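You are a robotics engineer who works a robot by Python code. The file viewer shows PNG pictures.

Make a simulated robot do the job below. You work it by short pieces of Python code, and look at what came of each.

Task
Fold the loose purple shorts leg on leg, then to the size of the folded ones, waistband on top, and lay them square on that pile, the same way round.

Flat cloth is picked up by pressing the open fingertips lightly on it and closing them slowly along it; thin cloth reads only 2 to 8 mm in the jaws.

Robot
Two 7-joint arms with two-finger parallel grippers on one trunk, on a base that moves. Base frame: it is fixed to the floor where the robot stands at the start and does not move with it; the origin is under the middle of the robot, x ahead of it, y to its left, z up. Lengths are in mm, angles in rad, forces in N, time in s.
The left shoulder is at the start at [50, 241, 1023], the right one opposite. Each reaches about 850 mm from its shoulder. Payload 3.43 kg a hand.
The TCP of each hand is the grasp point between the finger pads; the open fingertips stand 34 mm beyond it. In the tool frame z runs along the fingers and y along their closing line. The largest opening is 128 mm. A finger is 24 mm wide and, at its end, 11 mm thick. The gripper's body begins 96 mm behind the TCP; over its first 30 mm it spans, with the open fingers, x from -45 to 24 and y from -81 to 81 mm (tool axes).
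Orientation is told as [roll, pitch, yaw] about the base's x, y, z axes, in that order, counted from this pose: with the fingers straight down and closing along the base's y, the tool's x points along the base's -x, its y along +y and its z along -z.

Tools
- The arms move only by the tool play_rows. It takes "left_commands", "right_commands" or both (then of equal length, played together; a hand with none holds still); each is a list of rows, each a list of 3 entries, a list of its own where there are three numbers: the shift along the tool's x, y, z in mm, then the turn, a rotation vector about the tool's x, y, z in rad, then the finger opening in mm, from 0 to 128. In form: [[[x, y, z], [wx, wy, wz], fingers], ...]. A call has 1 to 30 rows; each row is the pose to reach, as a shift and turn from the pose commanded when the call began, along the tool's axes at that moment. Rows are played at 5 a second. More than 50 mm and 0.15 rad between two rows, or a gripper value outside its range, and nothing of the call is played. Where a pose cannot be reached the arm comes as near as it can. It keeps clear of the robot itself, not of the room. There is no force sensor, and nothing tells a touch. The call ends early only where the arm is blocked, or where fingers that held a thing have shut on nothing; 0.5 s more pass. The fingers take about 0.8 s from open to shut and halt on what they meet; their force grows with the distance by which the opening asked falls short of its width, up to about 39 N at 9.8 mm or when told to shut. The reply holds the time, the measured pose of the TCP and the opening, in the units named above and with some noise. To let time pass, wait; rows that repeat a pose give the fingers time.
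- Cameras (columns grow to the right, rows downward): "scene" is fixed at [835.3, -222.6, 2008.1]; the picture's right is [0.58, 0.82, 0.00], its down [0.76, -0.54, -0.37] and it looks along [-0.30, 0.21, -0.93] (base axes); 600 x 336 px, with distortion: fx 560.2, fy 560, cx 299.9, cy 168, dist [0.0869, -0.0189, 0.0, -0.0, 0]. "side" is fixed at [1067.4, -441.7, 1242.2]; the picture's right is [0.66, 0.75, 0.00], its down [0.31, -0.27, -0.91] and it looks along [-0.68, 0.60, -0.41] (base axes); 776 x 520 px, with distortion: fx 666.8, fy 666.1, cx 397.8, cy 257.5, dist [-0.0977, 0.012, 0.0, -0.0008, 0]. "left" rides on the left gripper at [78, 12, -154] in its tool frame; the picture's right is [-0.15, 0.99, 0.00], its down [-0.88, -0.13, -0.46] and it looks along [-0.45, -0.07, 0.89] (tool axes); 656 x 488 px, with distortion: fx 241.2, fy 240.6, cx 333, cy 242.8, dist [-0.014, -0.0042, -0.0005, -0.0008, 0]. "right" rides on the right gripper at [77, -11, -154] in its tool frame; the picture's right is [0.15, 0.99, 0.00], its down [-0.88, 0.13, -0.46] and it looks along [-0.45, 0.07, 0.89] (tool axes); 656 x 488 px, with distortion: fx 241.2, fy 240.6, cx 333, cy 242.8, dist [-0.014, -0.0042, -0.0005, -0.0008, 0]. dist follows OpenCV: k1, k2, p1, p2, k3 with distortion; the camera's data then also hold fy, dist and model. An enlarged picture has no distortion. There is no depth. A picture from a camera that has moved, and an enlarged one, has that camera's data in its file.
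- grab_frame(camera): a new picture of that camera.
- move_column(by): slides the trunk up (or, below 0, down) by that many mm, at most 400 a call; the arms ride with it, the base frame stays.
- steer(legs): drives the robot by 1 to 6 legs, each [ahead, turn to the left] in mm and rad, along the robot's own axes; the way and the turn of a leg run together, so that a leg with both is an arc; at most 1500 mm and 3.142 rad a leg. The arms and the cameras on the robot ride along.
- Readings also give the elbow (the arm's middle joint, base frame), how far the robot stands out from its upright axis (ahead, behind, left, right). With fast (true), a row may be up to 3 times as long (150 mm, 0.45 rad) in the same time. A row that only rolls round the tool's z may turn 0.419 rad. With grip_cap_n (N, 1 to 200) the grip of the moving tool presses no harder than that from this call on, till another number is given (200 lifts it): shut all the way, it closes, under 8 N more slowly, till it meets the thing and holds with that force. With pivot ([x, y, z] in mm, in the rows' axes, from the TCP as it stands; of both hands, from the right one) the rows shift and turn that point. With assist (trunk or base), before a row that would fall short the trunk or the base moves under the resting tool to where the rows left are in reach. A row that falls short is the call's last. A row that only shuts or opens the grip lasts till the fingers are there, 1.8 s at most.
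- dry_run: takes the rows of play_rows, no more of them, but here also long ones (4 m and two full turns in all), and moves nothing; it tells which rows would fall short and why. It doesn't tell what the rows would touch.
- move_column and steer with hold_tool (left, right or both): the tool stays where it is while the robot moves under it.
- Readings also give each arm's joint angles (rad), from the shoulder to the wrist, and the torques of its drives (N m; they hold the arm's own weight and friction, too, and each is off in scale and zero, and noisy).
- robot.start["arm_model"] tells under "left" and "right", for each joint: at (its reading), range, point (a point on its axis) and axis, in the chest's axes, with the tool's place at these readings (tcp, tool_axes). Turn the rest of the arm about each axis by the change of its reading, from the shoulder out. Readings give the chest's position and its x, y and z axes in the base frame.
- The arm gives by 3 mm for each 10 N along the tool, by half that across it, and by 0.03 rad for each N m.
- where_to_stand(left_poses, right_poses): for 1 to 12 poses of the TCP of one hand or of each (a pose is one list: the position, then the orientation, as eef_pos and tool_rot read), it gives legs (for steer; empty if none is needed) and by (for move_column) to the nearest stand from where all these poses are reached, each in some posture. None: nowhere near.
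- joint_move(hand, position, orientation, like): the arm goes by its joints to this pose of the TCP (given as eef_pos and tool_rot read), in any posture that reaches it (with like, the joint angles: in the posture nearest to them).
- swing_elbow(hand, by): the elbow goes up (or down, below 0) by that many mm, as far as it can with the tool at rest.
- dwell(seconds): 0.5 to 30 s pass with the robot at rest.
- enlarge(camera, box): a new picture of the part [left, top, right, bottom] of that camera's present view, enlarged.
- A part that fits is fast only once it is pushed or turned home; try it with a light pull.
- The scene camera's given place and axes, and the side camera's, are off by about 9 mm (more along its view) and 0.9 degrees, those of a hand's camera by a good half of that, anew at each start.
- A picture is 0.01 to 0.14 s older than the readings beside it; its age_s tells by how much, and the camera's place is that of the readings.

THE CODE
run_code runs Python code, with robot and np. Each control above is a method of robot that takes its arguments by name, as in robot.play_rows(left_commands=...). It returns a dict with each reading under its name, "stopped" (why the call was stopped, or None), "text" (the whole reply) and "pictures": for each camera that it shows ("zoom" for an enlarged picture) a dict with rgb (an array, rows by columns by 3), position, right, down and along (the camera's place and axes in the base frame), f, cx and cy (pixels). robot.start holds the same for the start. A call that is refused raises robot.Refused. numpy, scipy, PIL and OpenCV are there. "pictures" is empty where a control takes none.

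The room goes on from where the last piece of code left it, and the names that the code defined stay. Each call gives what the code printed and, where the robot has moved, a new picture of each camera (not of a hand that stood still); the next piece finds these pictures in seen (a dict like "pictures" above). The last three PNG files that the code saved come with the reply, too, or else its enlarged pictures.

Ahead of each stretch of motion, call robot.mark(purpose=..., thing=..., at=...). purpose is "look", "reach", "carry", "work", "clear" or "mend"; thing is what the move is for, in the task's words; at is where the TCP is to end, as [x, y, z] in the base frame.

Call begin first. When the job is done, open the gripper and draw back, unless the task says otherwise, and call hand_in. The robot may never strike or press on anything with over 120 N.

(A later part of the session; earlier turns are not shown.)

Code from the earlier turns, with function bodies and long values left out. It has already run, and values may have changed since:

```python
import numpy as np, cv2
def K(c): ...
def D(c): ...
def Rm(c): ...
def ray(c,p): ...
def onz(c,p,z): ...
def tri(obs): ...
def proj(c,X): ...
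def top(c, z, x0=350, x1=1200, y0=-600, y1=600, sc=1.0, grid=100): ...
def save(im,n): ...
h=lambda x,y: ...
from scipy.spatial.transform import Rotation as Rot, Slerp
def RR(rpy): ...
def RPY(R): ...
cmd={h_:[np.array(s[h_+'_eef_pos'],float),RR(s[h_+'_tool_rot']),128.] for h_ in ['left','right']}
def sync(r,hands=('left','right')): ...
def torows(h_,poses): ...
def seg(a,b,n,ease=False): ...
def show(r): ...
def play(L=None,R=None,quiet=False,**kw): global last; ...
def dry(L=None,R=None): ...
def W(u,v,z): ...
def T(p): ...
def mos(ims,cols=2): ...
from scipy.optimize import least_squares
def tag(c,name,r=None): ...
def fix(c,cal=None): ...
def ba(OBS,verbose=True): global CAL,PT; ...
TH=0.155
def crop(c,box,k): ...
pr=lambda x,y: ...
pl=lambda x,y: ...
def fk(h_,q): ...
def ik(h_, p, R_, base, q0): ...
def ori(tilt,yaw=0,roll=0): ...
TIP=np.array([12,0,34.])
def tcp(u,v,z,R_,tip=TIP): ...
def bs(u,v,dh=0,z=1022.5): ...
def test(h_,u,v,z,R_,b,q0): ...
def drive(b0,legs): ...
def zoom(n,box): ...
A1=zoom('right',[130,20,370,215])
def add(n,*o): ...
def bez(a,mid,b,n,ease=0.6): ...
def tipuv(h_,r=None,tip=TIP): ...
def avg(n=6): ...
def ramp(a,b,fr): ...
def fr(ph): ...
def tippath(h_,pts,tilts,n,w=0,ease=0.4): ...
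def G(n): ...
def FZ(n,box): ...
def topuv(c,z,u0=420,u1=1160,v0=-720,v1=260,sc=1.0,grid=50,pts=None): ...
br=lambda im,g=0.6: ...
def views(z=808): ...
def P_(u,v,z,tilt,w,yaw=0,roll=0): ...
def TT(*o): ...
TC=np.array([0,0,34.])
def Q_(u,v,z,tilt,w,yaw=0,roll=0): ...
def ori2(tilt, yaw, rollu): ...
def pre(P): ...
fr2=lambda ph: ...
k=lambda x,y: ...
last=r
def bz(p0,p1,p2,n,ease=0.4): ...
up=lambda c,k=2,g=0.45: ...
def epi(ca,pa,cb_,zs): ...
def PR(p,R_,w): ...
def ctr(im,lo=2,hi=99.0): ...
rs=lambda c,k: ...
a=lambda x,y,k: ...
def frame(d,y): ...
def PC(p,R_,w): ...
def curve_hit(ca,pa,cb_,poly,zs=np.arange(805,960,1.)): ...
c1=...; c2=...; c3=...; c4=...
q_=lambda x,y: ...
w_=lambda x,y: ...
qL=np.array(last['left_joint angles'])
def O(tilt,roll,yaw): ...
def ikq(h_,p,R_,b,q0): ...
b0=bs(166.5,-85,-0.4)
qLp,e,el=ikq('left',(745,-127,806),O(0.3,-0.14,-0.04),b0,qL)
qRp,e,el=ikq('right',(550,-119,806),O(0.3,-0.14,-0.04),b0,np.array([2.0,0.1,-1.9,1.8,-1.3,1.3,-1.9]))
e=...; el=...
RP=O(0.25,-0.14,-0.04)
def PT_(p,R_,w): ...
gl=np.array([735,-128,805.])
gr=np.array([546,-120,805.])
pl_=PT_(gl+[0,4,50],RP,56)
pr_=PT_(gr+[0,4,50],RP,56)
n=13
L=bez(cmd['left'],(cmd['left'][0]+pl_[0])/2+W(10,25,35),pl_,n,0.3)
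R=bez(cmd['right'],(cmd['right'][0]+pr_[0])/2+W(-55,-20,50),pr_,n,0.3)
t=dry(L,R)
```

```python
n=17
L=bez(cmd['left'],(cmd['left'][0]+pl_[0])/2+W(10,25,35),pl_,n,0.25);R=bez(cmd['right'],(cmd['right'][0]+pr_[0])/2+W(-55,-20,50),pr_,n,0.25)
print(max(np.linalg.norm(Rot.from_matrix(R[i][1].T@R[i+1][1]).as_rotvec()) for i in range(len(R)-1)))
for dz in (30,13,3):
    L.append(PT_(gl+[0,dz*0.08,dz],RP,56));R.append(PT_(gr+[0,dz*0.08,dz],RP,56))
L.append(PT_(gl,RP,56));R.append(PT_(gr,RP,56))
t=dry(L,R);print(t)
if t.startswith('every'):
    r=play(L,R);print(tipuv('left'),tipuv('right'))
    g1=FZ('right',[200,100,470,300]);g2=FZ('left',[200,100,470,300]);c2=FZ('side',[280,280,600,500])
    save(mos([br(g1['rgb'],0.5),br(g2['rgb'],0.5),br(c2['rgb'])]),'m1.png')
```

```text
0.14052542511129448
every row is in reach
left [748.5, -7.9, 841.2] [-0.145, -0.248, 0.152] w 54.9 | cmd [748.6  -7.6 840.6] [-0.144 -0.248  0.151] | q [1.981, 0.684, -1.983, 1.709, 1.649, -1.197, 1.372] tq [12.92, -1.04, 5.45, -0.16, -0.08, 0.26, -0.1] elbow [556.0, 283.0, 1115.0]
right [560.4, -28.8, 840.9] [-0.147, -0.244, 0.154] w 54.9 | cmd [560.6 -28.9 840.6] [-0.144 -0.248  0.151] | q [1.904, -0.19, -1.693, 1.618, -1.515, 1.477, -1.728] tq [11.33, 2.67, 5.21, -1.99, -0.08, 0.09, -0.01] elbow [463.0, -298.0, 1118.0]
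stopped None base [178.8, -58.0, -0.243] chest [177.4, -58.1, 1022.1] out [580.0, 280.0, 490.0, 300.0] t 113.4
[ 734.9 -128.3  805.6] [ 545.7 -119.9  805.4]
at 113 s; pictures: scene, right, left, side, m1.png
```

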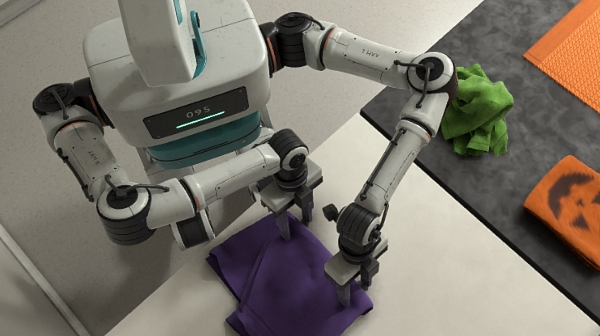

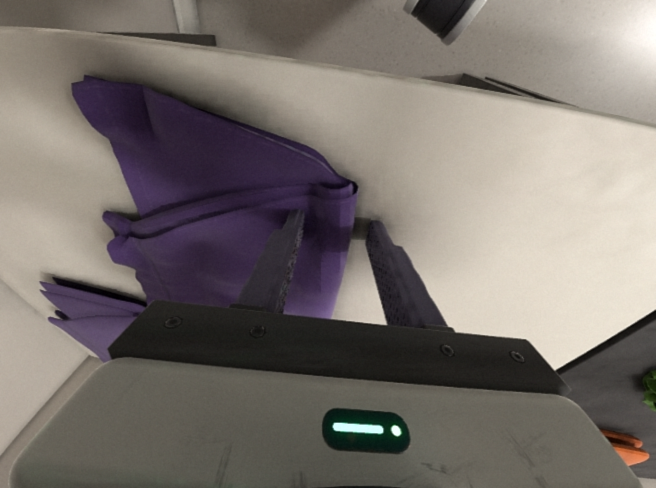

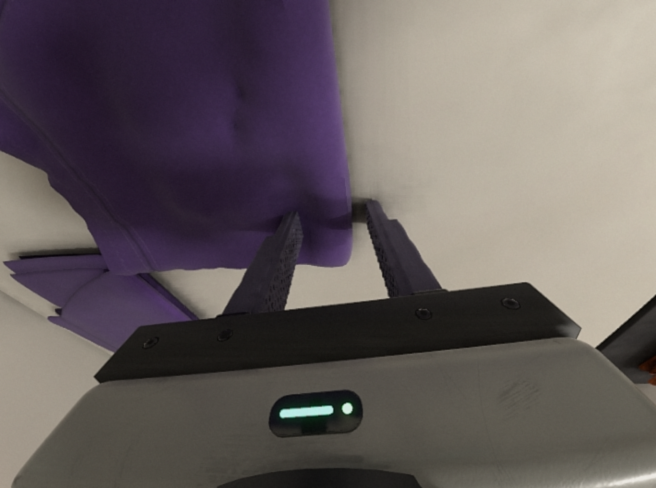

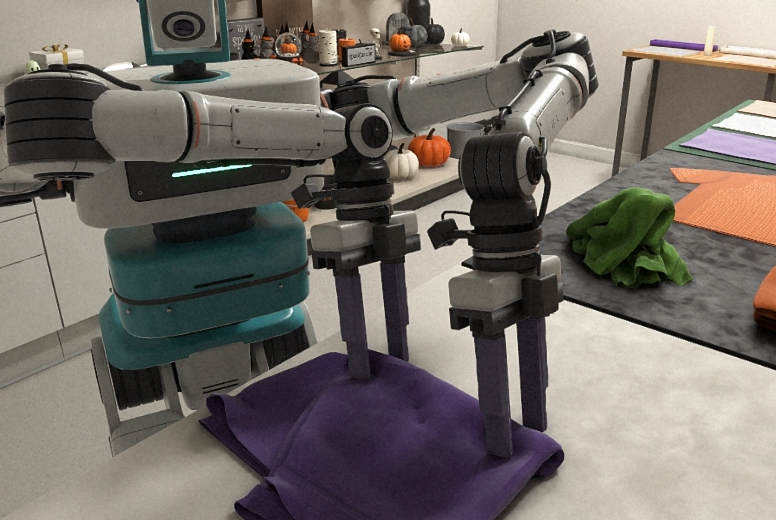

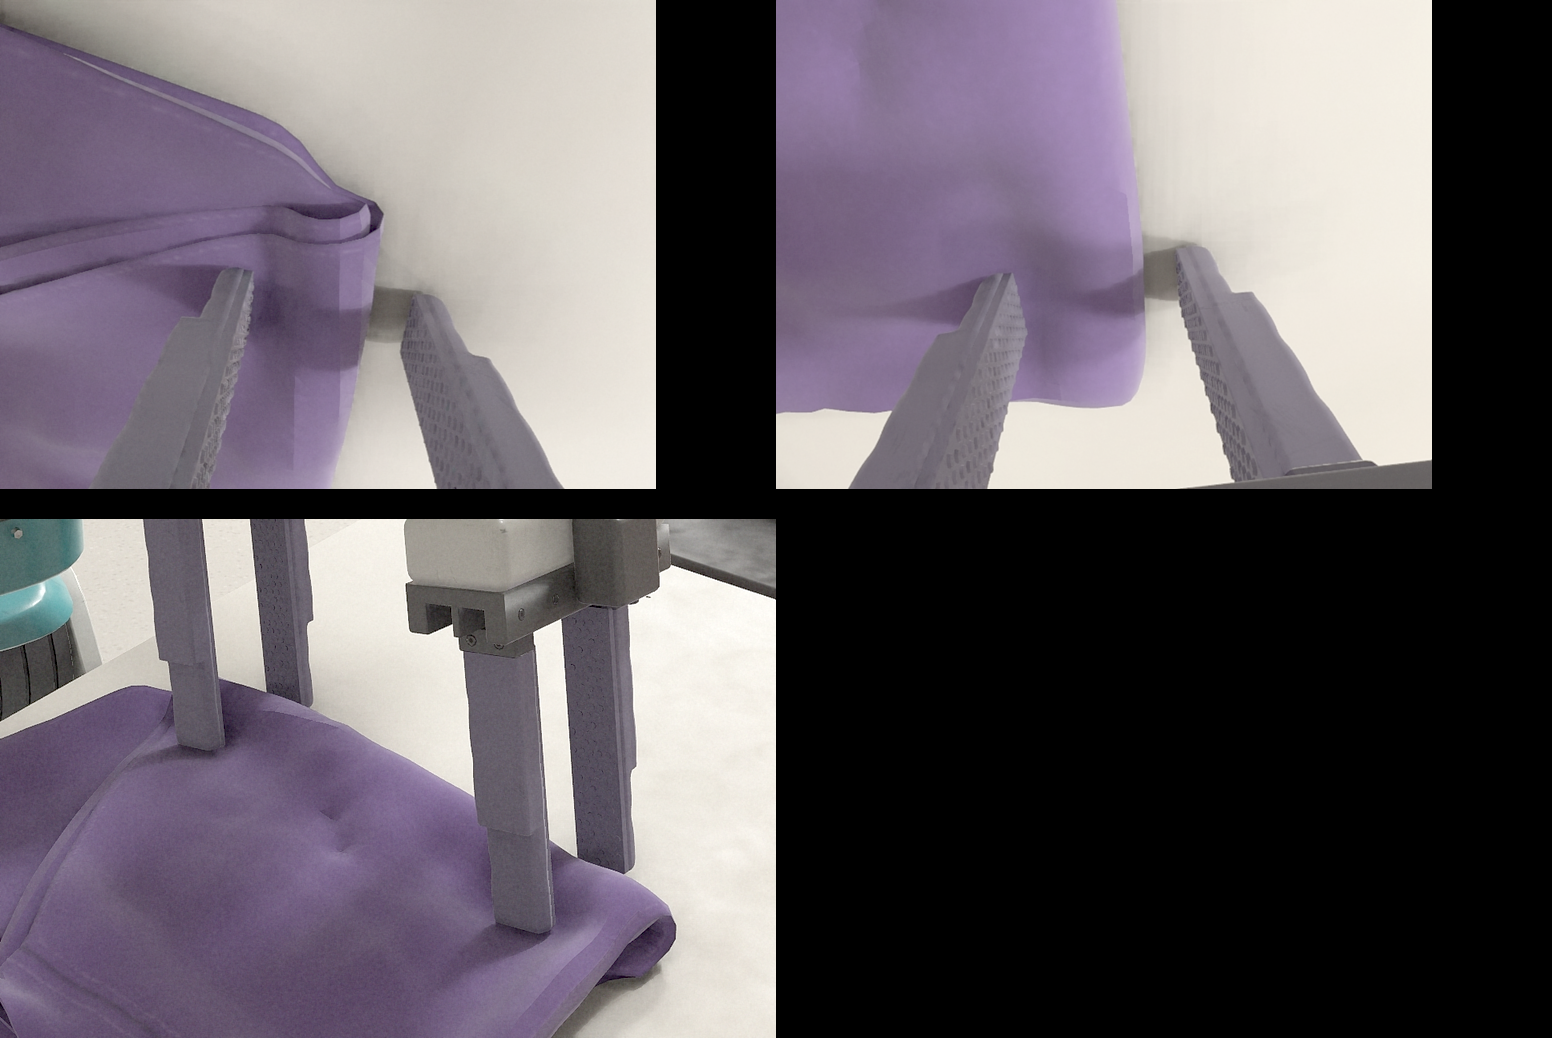

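```python
ws=[56,51,45,39,33,27,21,15,9,0,0,0];sh=[0,1,3.5,6.5,9.5,12.5,15.5,18.5,20.5,21.5,21.5,21.5]
wr=[56,54,49,43,37,31,25,19,15,13,13,13];ro=[-.14,-.145,-.155,-.17,-.19,-.21,-.23,-.25,-.25,-.25,-.25,-.25]
L=[];R=[]
for w,d,w2,a_ in zip(ws,sh,wr,ro):
    R_=O(0.25,a_,-0.04);z=806.3+a_*w2/2
    L.append(PT_((735,-128-d,z),R_,w));R.append(PT_((546,-120-d,z),R_,w))
t=dry(L,R);print(t)
if t.startswith('every'):
    r=play(L,R);print(tipuv('left'),tipuv('right'))
    g1=FZ('right',[230,120,440,280]);g2=FZ('left',[230,120,440,280]);c2=FZ('side',[300,300,590,500]);c1=FZ('scene',[250,195,390,330])
    save(mos([br(g1['rgb'],0.5),br(g2['rgb'],0.5),br(c2['rgb']),br(c1['rgb'])]),'m1.png')
```

```text
every row is in reach
left [751.0, -25.2, 843.8] [-0.26, -0.244, 0.178] w 7.3 | cmd [751.4 -25.  839.5] [-0.258 -0.242  0.178] | q [1.95, 0.717, -1.946, 1.724, 1.641, -1.112, 1.384] tq [10.82, -1.42, 3.69, 0.41, 0.07, 0.27, -0.05] elbow [555.0, 292.0, 1106.0]
right [563.6, -45.4, 843.2] [-0.26, -0.25, 0.18] w 9.5 | cmd [563.5 -46.3 839.5] [-0.258 -0.242  0.178] | q [1.934, -0.22, -1.723, 1.599, -1.511, 1.543, -1.745] tq [8.81, 2.37, 3.36, -0.98, 0.67, 0.25, -0.01] elbow [460.0, -288.0, 1125.0]
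stopped None base [178.8, -58.0, -0.245] chest [176.8, -58.0, 1022.1] out [570.0, 280.0, 500.0, 300.0] t 116.4
[ 734.6 -149.7  809. ] [ 546.6 -140.7  808.4]
at 116 s; pictures: scene, right, left, side, m1.png
```

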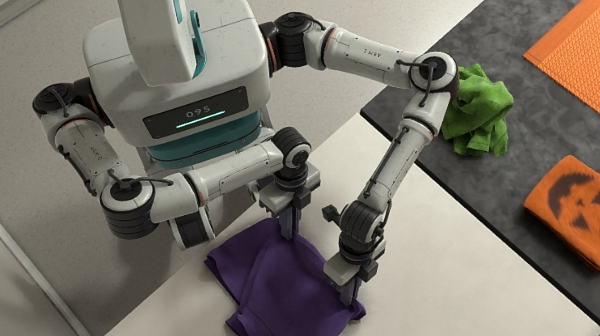

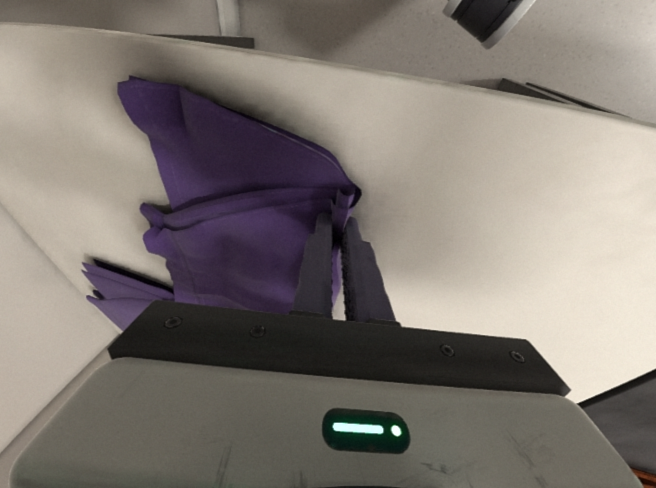

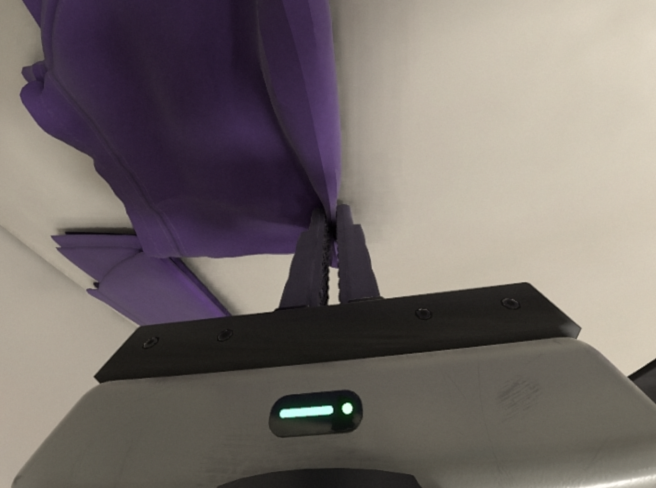

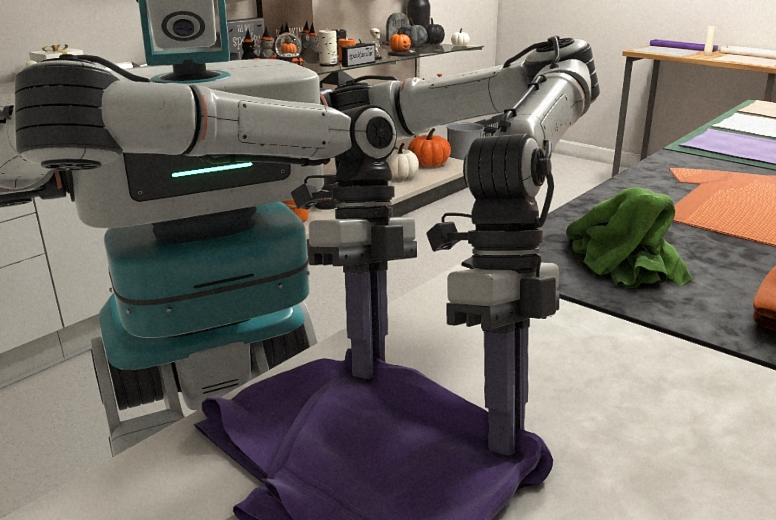

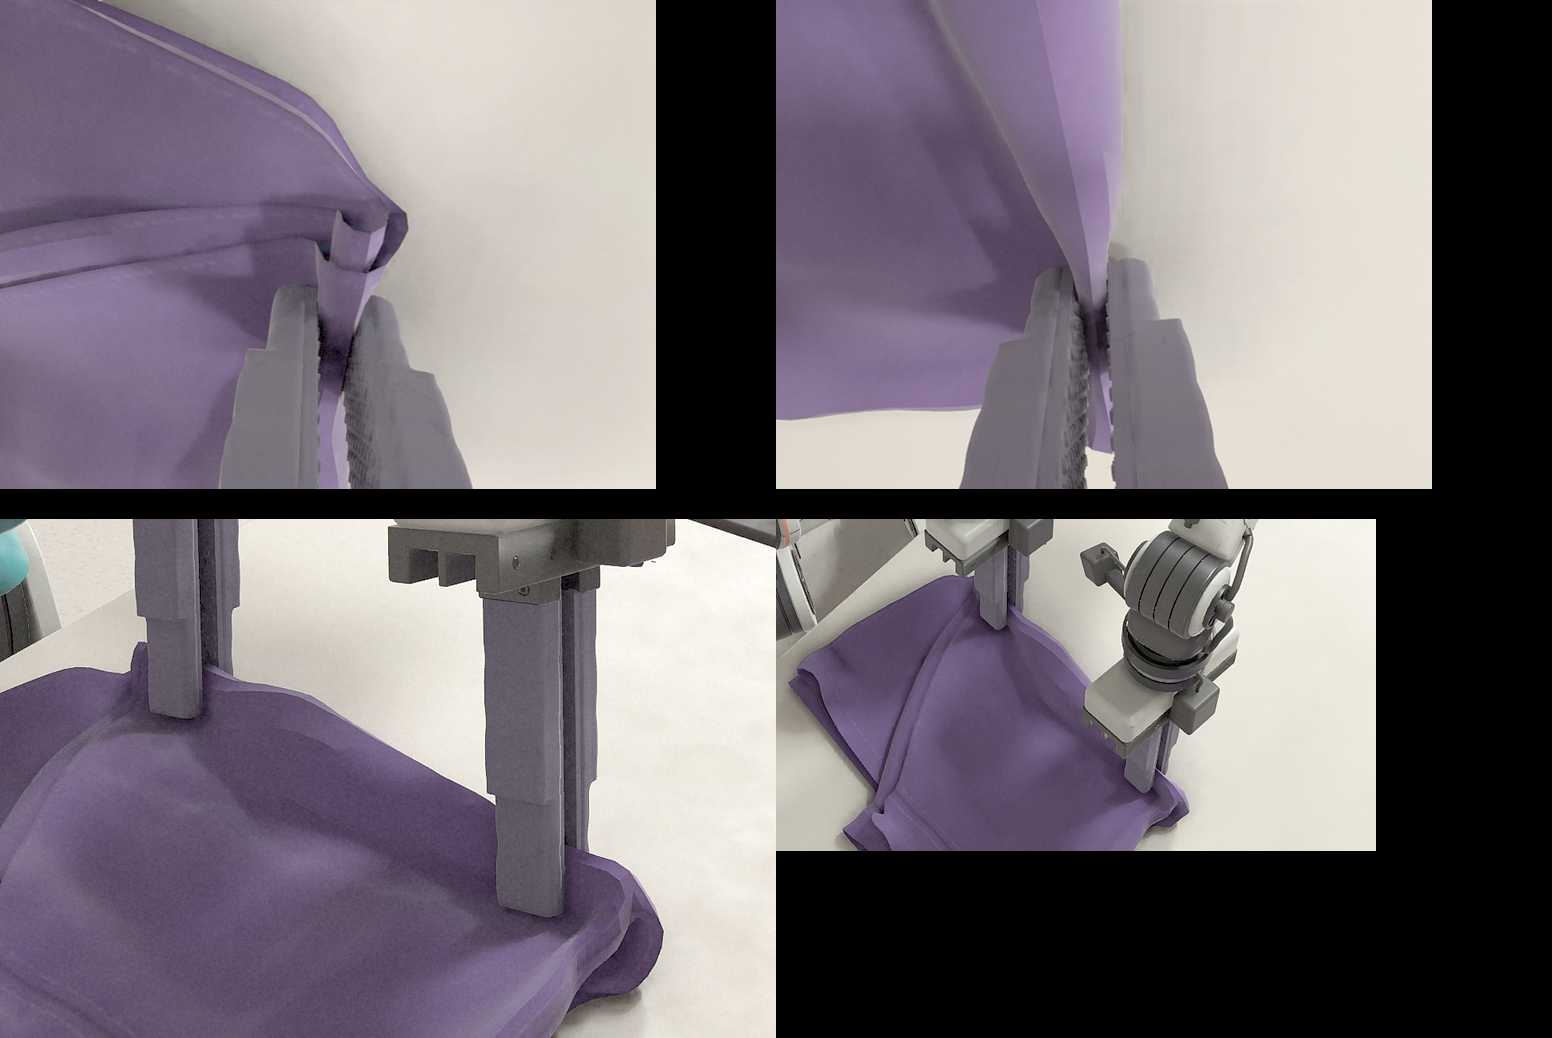

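```python
pl0=np.array([735,-149.5,805.]);pr0=np.array([546,-141.5,805.])
L=[];R=[]
for dz,dv,a_ in [(8,0,-.25),(22,-3,-.28),(42,-10,-.31),(64,-18,-.34),(84,-25,-.36),(95,-28,-.37)]:
    L.append(PT_(pl0+[0,dv,dz],O(0.25,a_,-0.04),0));R.append(PT_(pr0+[0,dv,dz],O(0.25,max(a_,-0.28),-0.04),0))
t=dry(L,R);print(t)
if t.startswith('every'):
    robot.mark(purpose='carry',thing='folded purple shorts onto the pile',at=tcp(990,-392,840,O(0.3,-0.3,0.085)).round().tolist())
    r=play(L,R);print(tipuv('left'),tipuv('right'))
    g1=FZ('right',[100,60,460,310]);g2=FZ('left',[130,0,480,310]);c2=FZ('side',[190,250,600,520]);c1=FZ('scene',[215,185,395,336])
    save(mos([br(g1['rgb'],0.5),br(g2['rgb'],0.5),br(c2['rgb']),br(c1['rgb'])]),'m1.png')
```

```text
every row is in reach
left [755.3, -49.3, 933.6] [-0.375, -0.229, 0.202] w 7.3 | cmd [755.3 -48.6 933.5] [-0.381 -0.233  0.207] | q [2.039, 0.707, -1.827, 1.642, 1.791, -1.185, 1.323] tq [14.76, -1.34, 6.4, -1.8, -0.43, 0.63, -0.11] elbow [547.0, 290.0, 1131.0]
right [567.9, -72.8, 934.8] [-0.288, -0.241, 0.189] w 9.0 | cmd [567.7 -72.9 934.5] [-0.289 -0.24   0.185] | q [2.066, -0.129, -1.588, 1.567, -1.393, 1.695, -1.874] tq [11.56, 3.78, 5.49, -2.55, 0.12, 0.44, -0.03] elbow [442.0, -311.0, 1168.0]
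stopped None base [178.8, -58.0, -0.245] chest [177.6, -58.1, 1023.1] out [580.0, 280.0, 500.0, 300.0] t 118.0
[ 734.7 -178.   900.1] [ 546.3 -169.4  900.3]
at 120 s; pictures: scene, right, left, side, m1.png
```

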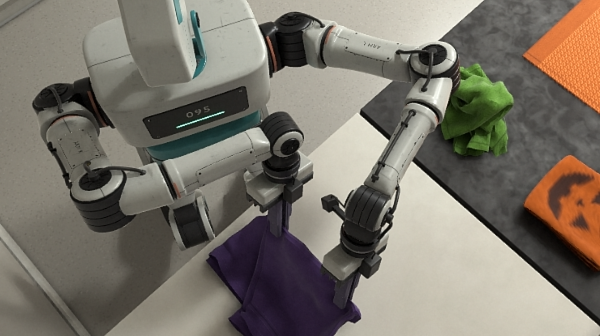

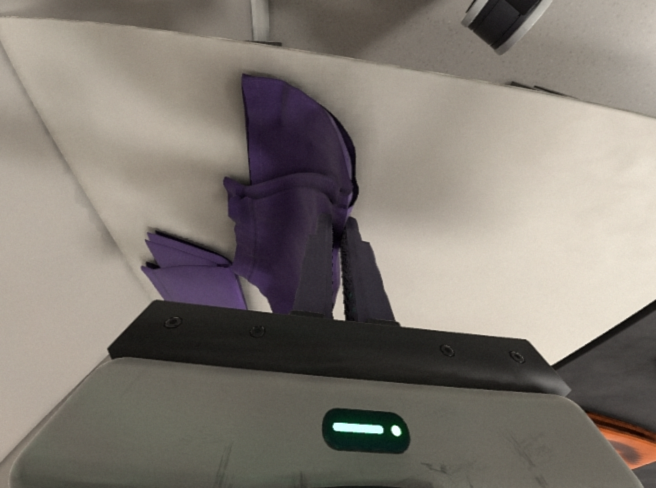

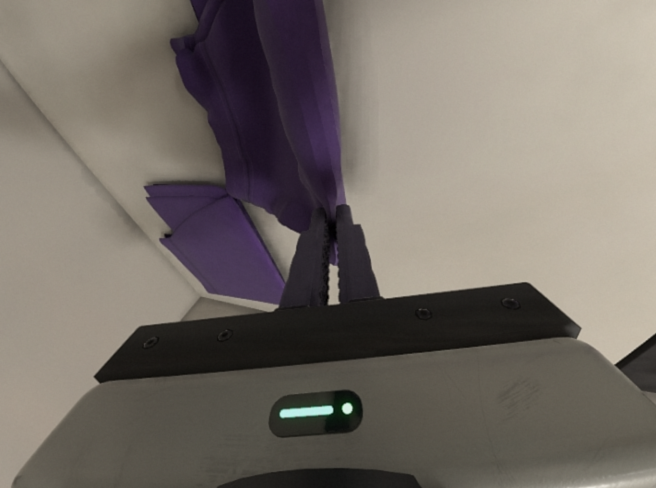

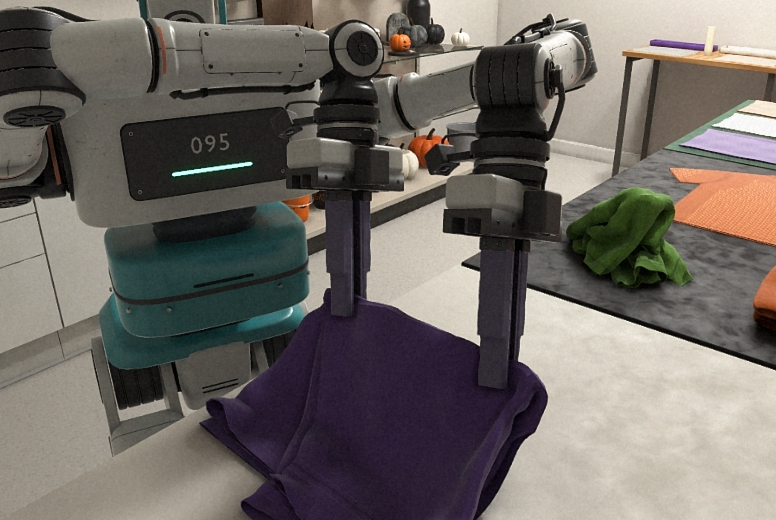

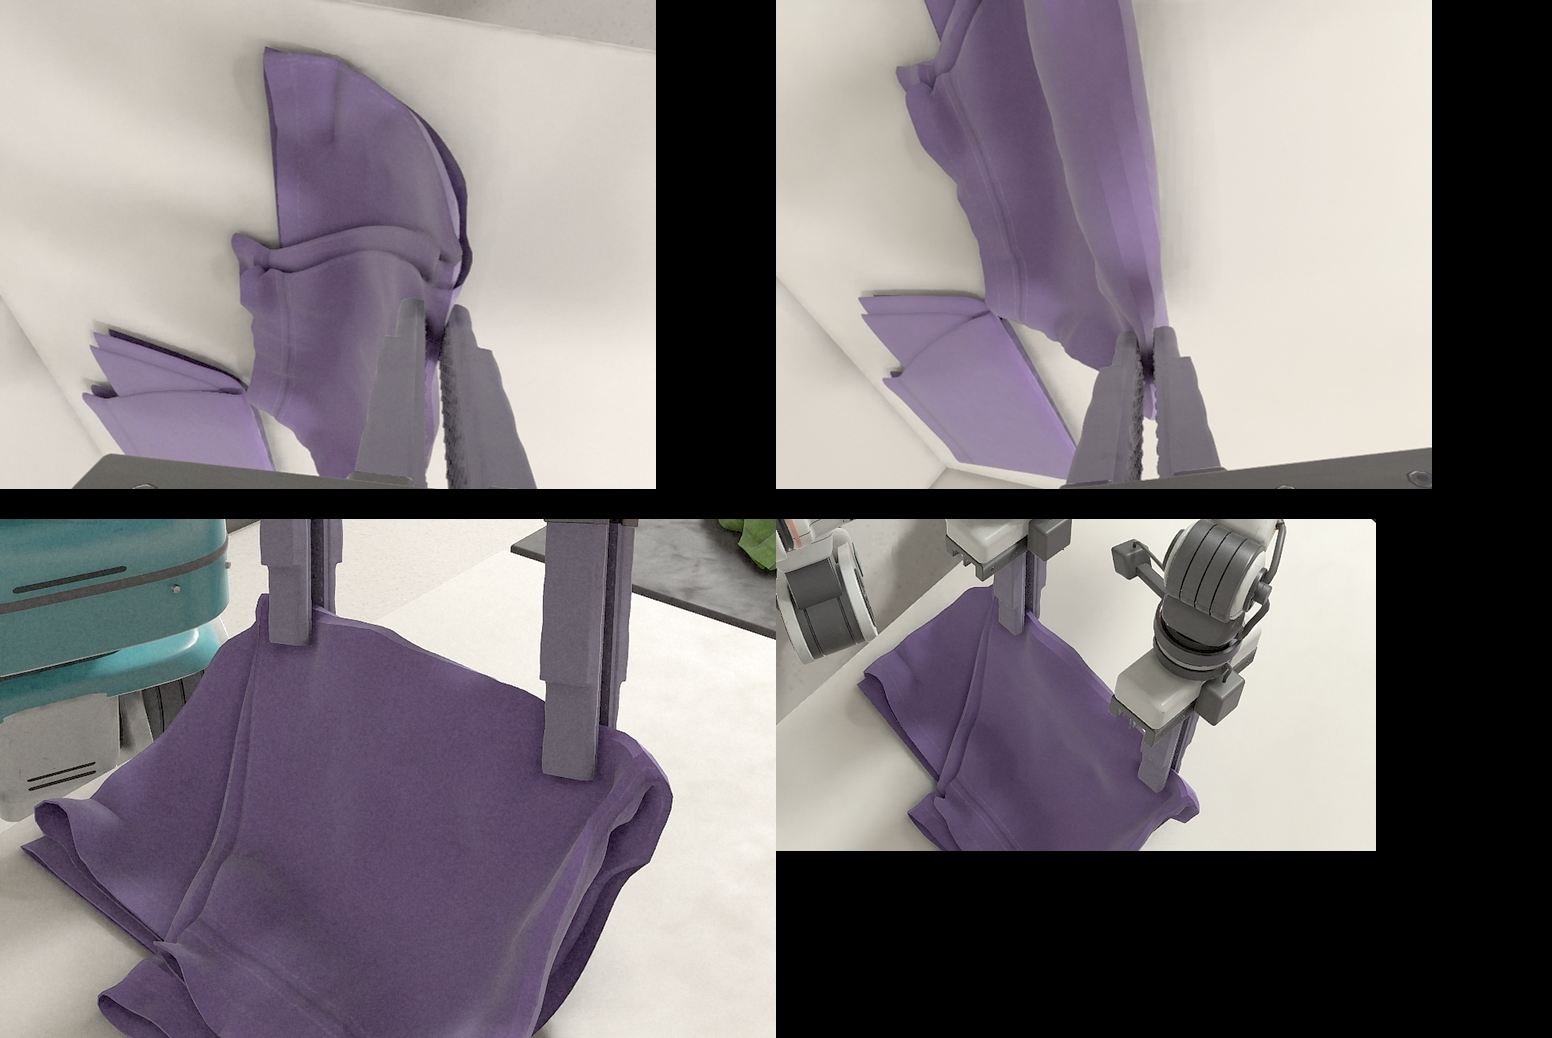

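```python
L=[];R=[]
for t,p in bz((0,-28,95),(4,-55,185),(20,-52,272),9,0.4):
    L.append(PT_(pl0+p,O(0.25+0.25*t,-0.37-0.13*t,-0.04),0));R.append(PT_(pr0+p,O(0.25+0.25*t,-0.28+0.13*t,-0.04),0))
t=dry(L,R);print(t)
if t.startswith('every'):
    r=play(L,R);print(tipuv('left'),tipuv('right'))
    g1=FZ('right',[150,0,500,300]);g2=FZ('left',[150,0,500,300]);c2=FZ('side',[220,60,640,480]);c1=FZ('scene',[215,170,395,336])
    save(mos([br(g1['rgb'],0.5),br(g2['rgb'],0.5),br(c2['rgb']),br(c1['rgb'])]),'m1.png')
```

```text
every row is in reach
left [767.7, -66.9, 1109.4] [-0.555, -0.428, 0.361] w 7.3 | cmd [ 769.4  -66.2 1108.2] [-0.557 -0.434  0.371] | q [2.295, 0.62, -1.74, 1.503, 1.796, -1.272, 1.401] tq [13.0, -0.49, 4.59, -3.18, -1.32, 0.97, -0.11] elbow [518.0, 274.0, 1194.0]
right [583.8, -99.9, 1112.2] [-0.175, -0.492, 0.197] w 8.7 | cmd [ 582.7  -99.2 1112.2] [-0.171 -0.494  0.196] | q [2.295, 0.059, -1.368, 1.485, -1.374, 1.756, -2.059] tq [11.66, 3.45, 5.42, -3.17, -0.03, 0.14, 0.05] elbow [391.0, -359.0, 1231.0]
stopped None base [178.8, -58.0, -0.245] chest [177.7, -58.2, 1021.9] out [610.0, 280.0, 470.0, 300.0] t 122.8
[ 752.9 -201.9 1078.1] [ 566.9 -194.5 1077. ]
at 125 s; pictures: scene, right, left, side, m1.png
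```

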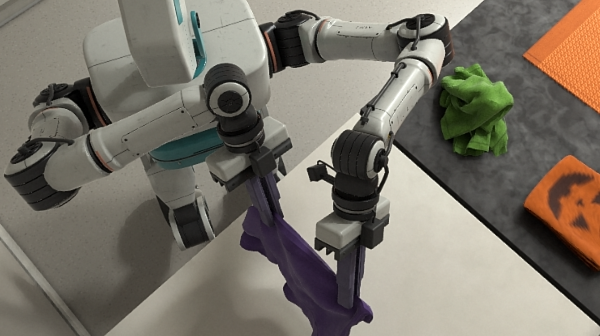

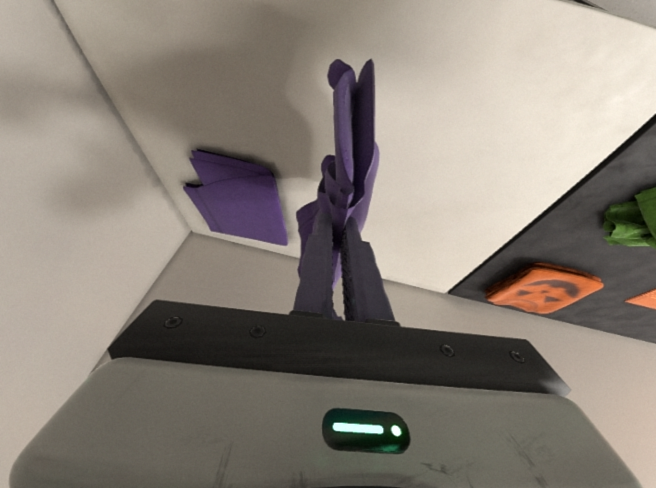

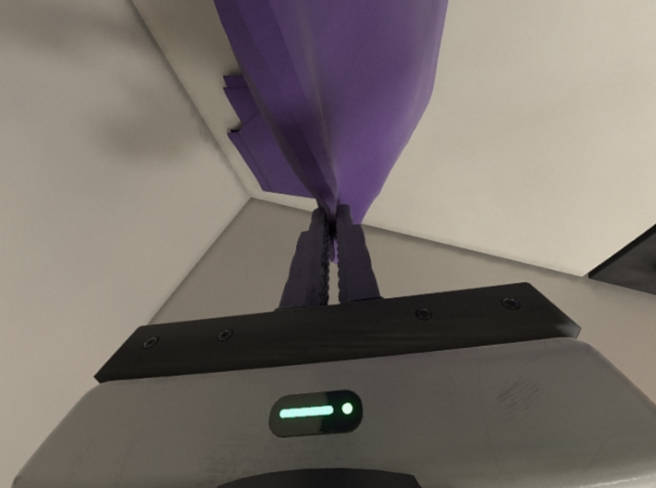

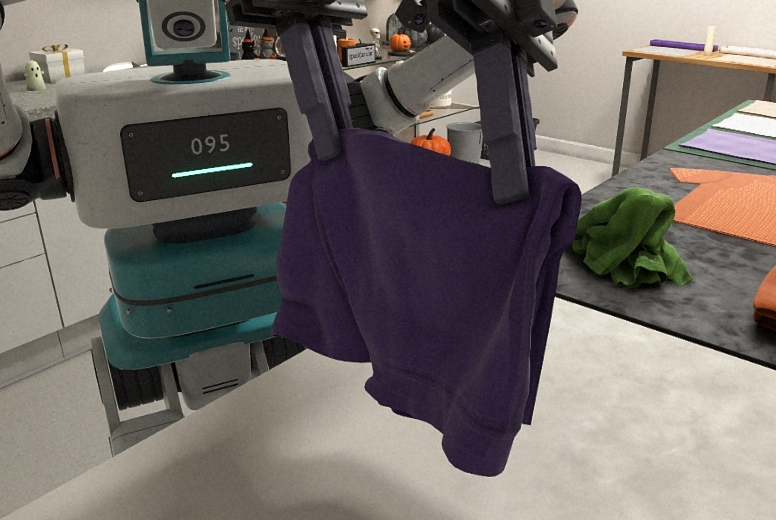

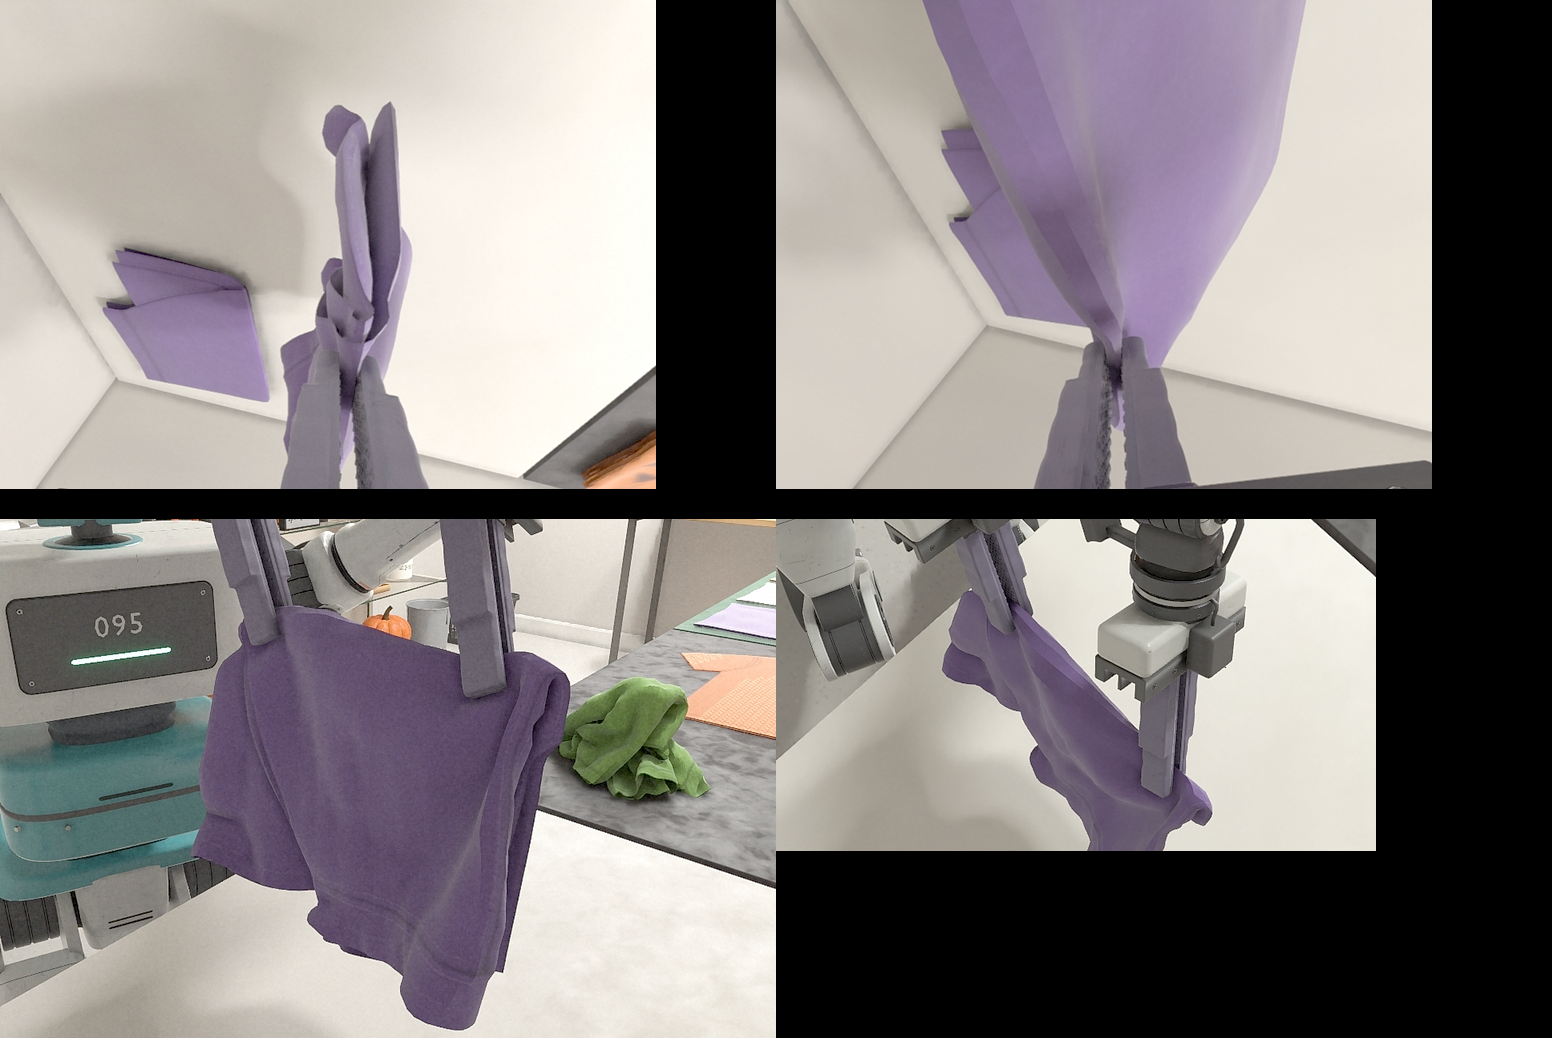

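```python
cu=T(last['chest position']);hd=np.arctan2(last['chest axes'][0][1],last['chest axes'][0][0])-TH;print(cu,hd)
def legs_of(x): return [[12,x[0]],[x[1],0],[70,x[2]]]
so=least_squares(lambda x:(drive((cu[0],cu[1],hd),legs_of(x))-[250,-205,-0.62])*[1,1,300],[-0.6,70,0.4]);LG=legs_of(so.x);print(LG,so.cost)
def rel(p): d=np.array(p[:2])-cu[:2];c,s_=np.cos(hd),np.sin(hd);return np.array([c*d[0]+s_*d[1],-s_*d[0]+c*d[1]])
pts={'piece far':rel((805,-205)),'bulge':rel((760,-265)),'near':rel((480,-215)),'R elbow':rel(T(last['right_elbow'])),'waist':None}
outl=np.array([(122,-122),(136,-93),(143,-46),(149,28),(148,78),(124,119),(108,132),(82,139)])
x,y,an=cu[0],cu[1],hd;mn={k:1e9 for k in pts};mx=0
for d,tt in LG:
    for i in range(30):
        an+=tt/60;x+=d/30*np.cos(an);y+=d/30*np.sin(an);an+=tt/60
        for k,p in pts.items():
            if p is not None: mn[k]=min(mn[k],y+np.sin(an)*p[0]+np.cos(an)*p[1])
        mx=max(mx,(x+np.cos(an)*outl[:,0]-np.sin(an)*outl[:,1]).max())
print(mn,mx)
for zz in (850,870,890): print(T(onz(G('side'),(485,476),zz)).round(),T(onz(G('side'),(372,392),zz)).round(),T(onz(G('side'),(531,425),zz+30)).round())
```

```text
[ 166.58472724  -84.93561474 1021.9       ] -0.40024544620163693
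[[12, np.float64(-0.7056731757387715)], [np.float64(66.41235726304585), 0], [70, np.float64(0.48591862194041735)]] 1.1601875940698573e-24
{'piece far': np.float64(-657.7696426799907), 'bulge': np.float64(-674.255563845774), 'near': np.float64(-454.60382021389745), 'R elbow': np.float64(-563.0150035736416), 'waist': 1000000000.0} 420.06455454216007
[ 769. -228.  850.] [ 618. -201.  850.] [ 782. -180.  880.]
[ 779. -247.  870.] [ 636. -221.  870.] [ 792. -203.  900.]
[ 790. -266.  890.] [ 655. -241.  890.] [ 803. -226.  920.]
at 126 s; pictures: none, as the robot has not moved
```

```python
cs={n:G(n) for n in ['scene','side','left','right']}
print(type(cs['scene']), cs['scene'].keys())
save(mos([br(cs[n]['rgb']) for n in ['side','scene','left','right']],2),'now')
print(tipuv('left'),tipuv('right'))
```

```text
<class 'dict'> dict_keys(['position', 'right', 'down', 'along', 'f', 'cx', 'cy', 'fy', 'dist', 'model', 'age_s', 'rgb', 'cam', 'Rt'])
Traceback (most recent call last):
  File "code77", line 3, in <module>
    save(mos([br(cs[n]['rgb']) for n in ['side','scene','left','right']],2),'now')
    ~~~~^^^^^^^^^^^^^^^^^^^^^^^^^^^^^^^^^^^^^^^^^^^^^^^^^^^^^^^^^^^^^^^^^^^^^^^^^^
  File "code2", line 38, in save
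    def save(im,n): Image.fromarray(im).save(n)
                    ~~~~~~~~~~~~~~~~~~~~~~~~^^^
ValueError: unknown file extension:
at 126 s; pictures: none, as the robot has not moved
```

```python
save(mos([br(cs[n]['rgb']) for n in ['side','scene','left','right']],2),'now.png')
print(tipuv('left'),tipuv('right'))
save(topuv(fix(A1),823,700,1160,-720,-260,2.0,50),'pile.png')
```

```text
[ 752.9 -201.9 1078.1] [ 566.9 -194.5 1077. ]
at 126 s; pictures: now.png, pile.png
```

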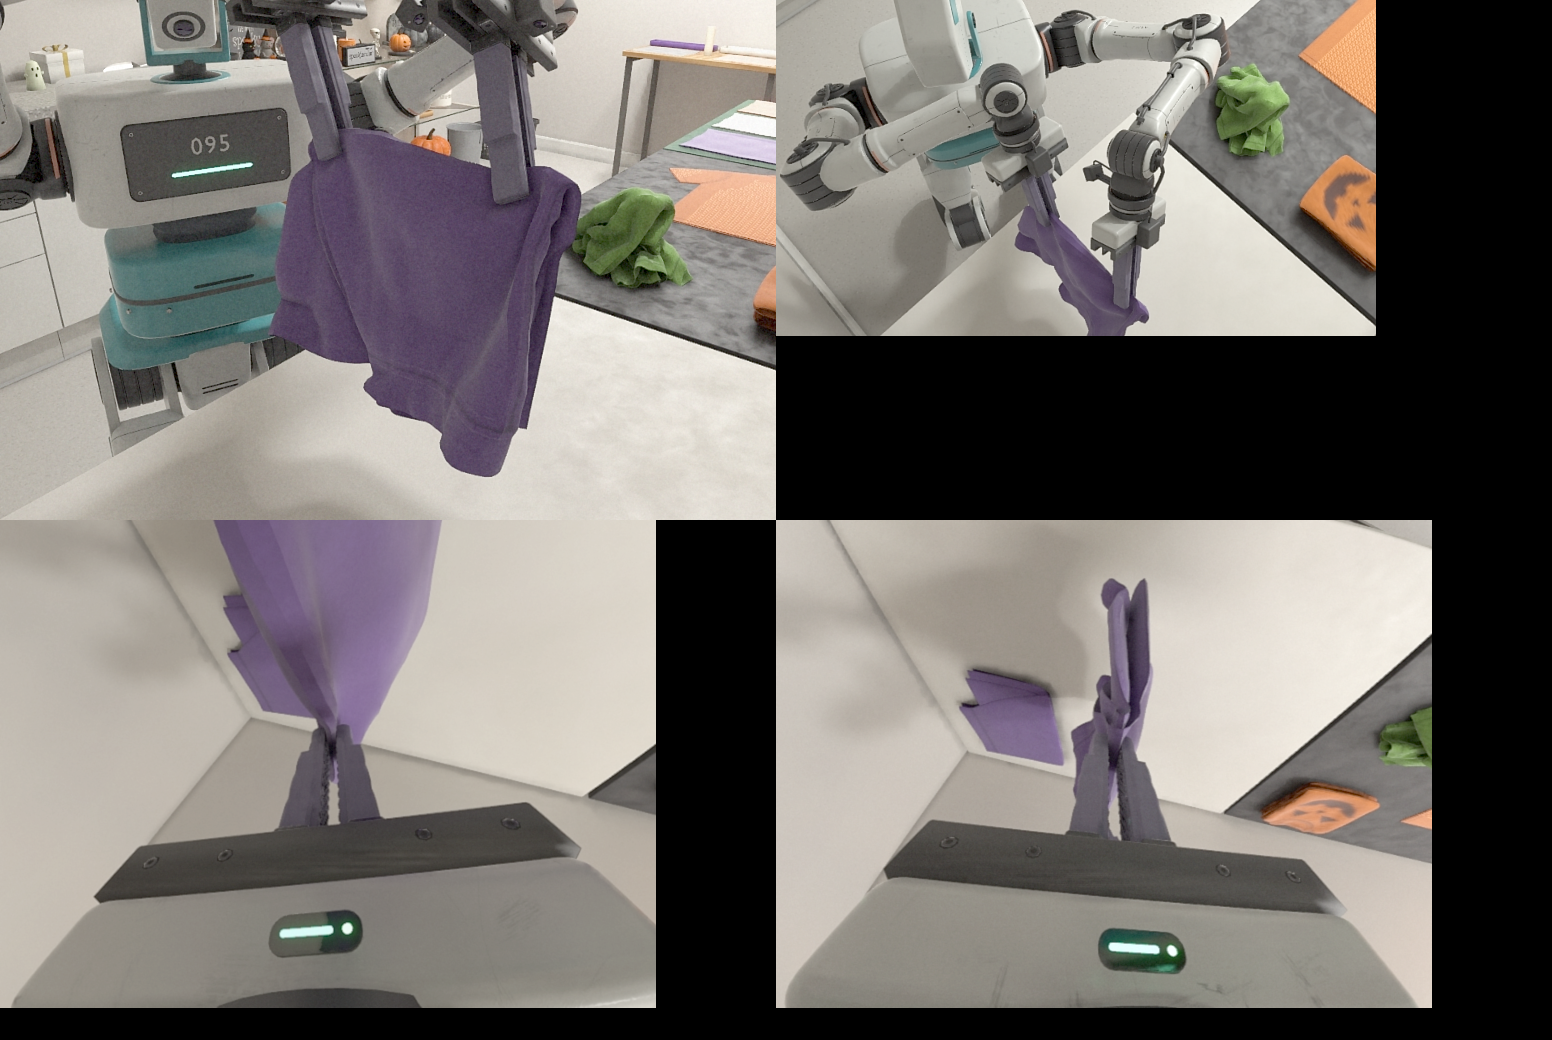

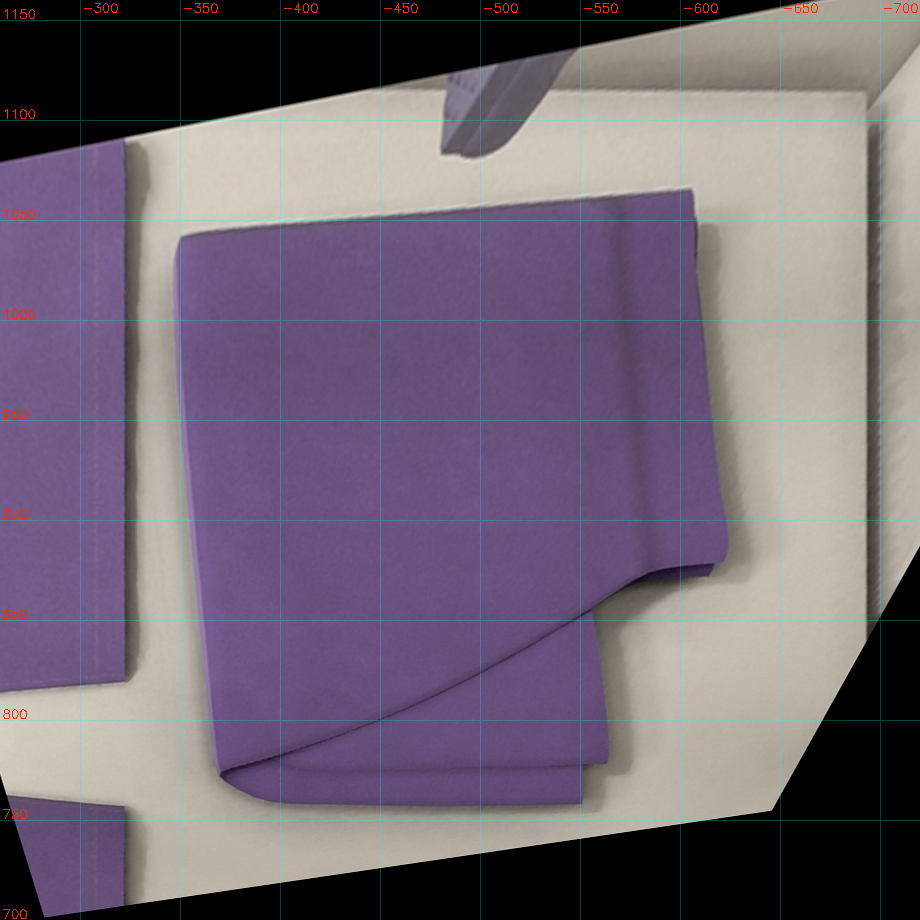

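```python
robot.mark(purpose='carry',thing='folded purple shorts, to the pile',at=[float(x) for x in W(905,-598,1090)])
r=robot.steer(legs=[[float(a_),float(b_)] for a_,b_ in LG])
last=r; sync(r)
print(r['text'])
print(cmd)
print(tipuv('left'),tipuv('right'))
x,y,hd=r['robot x, y, heading'] if 'robot x, y, heading' in r else (None,None,None)
print(r.keys())
if x is not None: print(T(np.array([x,y,0])),hd-TH)
```

```text
clock: 130.1
left_eef_pos: [855.2, -294.5, 1109.4]
left_tool_rot: [-0.555, -0.429, 0.161]
left_width: 7.3
left_joint angles: [2.295, 0.618, -1.738, 1.503, 1.789, -1.274, 1.412]
left_joint torques: [12.91, -0.81, 4.77, -2.97, -1.12, 0.89, -0.1]
left_elbow: [681.0, 90.0, 1194.0]
right_eef_pos: [667.9, -288.3, 1112.1]
right_tool_rot: [-0.175, -0.494, -0.012]
right_width: 8.4
right_joint angles: [2.295, 0.059, -1.368, 1.487, -1.375, 1.756, -2.056]
right_joint torques: [11.15, 3.42, 5.3, -3.54, -0.02, 0.18, -0.06]
right_elbow: [426.0, -502.0, 1231.0]
trunk travel left (down, up): [-193.0, 208.0]
robot x, y, heading: [277.0, -159.9, -0.459]
stands out: [610.0, 280.0, 470.0, 300.0]
chest position: [279.4, -163.5, 1021.9]
chest axes: [[0.8988, -0.4384, -0.0001], [0.4384, 0.8988, -0.0002], [0.0002, 0.0001, 1.0]]
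{'left': [array([ 855.2, -294.5, 1109.4]), array([[-0.89762156,  0.08010994,  0.43342582],
       [-0.14577883,  0.87404612, -0.46345649],
       [-0.41596163, -0.47919284, -0.7728843 ]]), 0], 'right': [array([ 667.9, -288.3, 1112.1]), array([[-0.88037991,  0.09436412,  0.46478665],
       [ 0.01056507,  0.98366502, -0.17969838],
       [-0.47415145, -0.15329234, -0.86699588]]), 0]}
[ 800.7 -440.9 1078.1] [ 619.6 -394.7 1076.9]
dict_keys(['stopped', 'text', 'clock', 'left_eef_pos', 'left_tool_rot', 'left_width', 'left_joint angles', 'left_joint torques', 'left_elbow', 'right_eef_pos', 'right_tool_rot', 'right_width', 'right_joint angles', 'right_joint torques', 'right_elbow', 'trunk travel left (down, up)', 'robot x, y, heading', 'stands out', 'chest position', 'chest axes', 'pictures'])
[ 248.99381615 -200.74633127    0.        ] -0.614
at 130 s; pictures: scene, right, left, side
```

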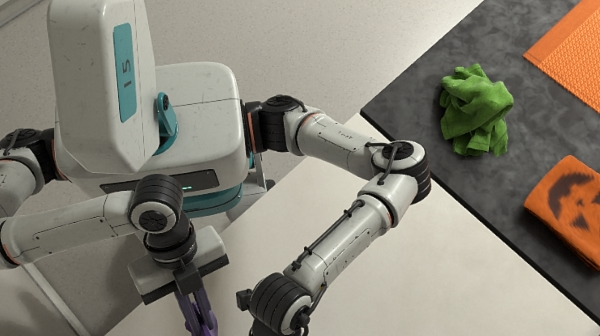

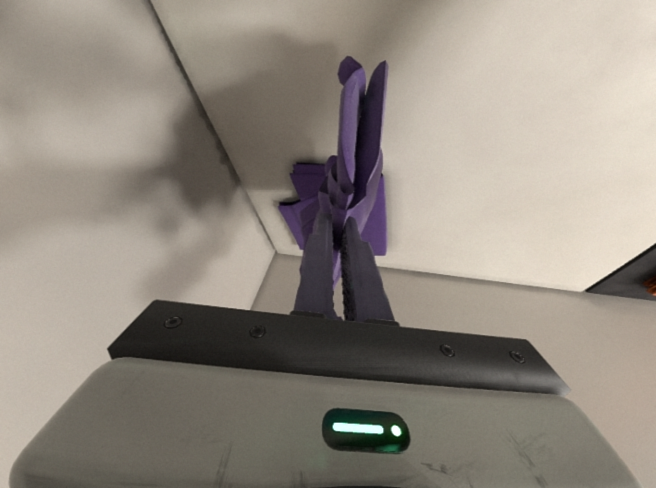

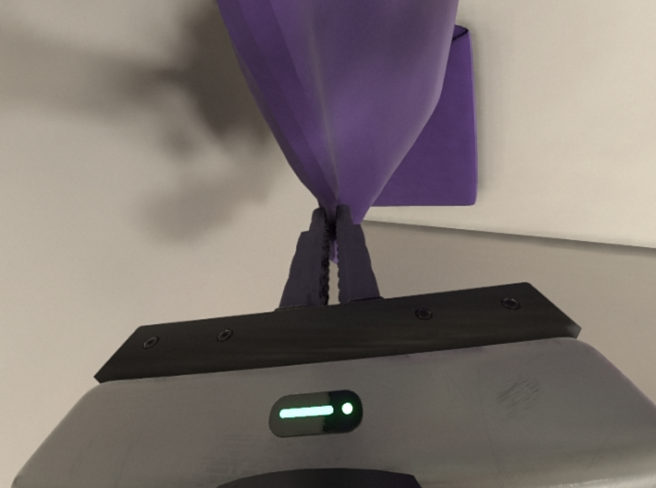

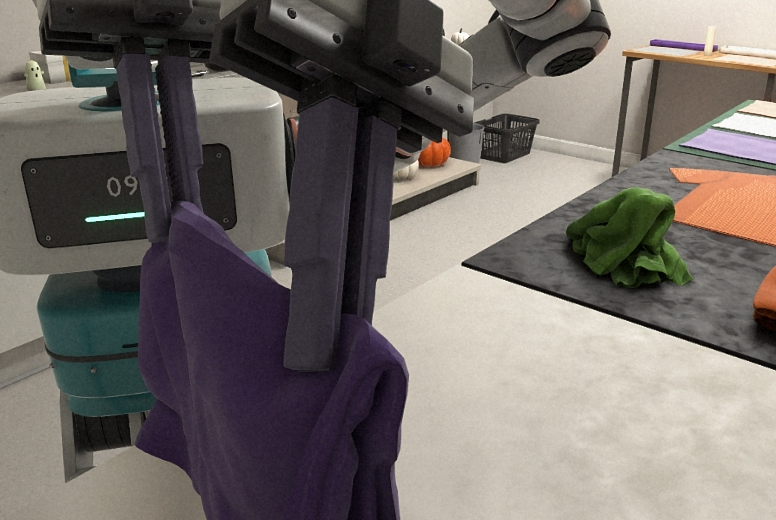

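```python
cl,cr,csd=G('left'),G('right'),G('side')
B1,B2,B3=cl,cr,csd
pilepts=[(773,-370),(1042,-350),(1066,-606),(880,-623),(779,-564),(759,-551)]
import cv2
def ov(c,pts,k=2,g=0.6):
    im=cv2.resize(br(c['rgb'],g),None,fx=k,fy=k,interpolation=cv2.INTER_CUBIC)
    for p in pts:
        q=np.array(proj(c,W(*p))).ravel()
        cv2.circle(im,(int((q[0]+.5)*k),int((q[1]+.5)*k)),3,(0,255,0),-1)
    return im
P3=[(u,v,823) for u,v in pilepts]+[(1146,-720,796)]
save(mos([ov(cl,P3)[:700,300:1100],ov(cr,P3)[:700,300:1100]],2),'ov.png')
save(mos([topuv(cl,823,700,1160,-720,-260,1.5,50),topuv(cr,823,700,1160,-720,-260,1.5,50)],2),'t.png')
print(cl['position'],cr['position'])
```

```text
[ 718.36155591 -221.34202976 1192.09158936] [ 522.80237237 -272.01890388 1208.90142149]
at 134 s; pictures: ov.png, t.png
```

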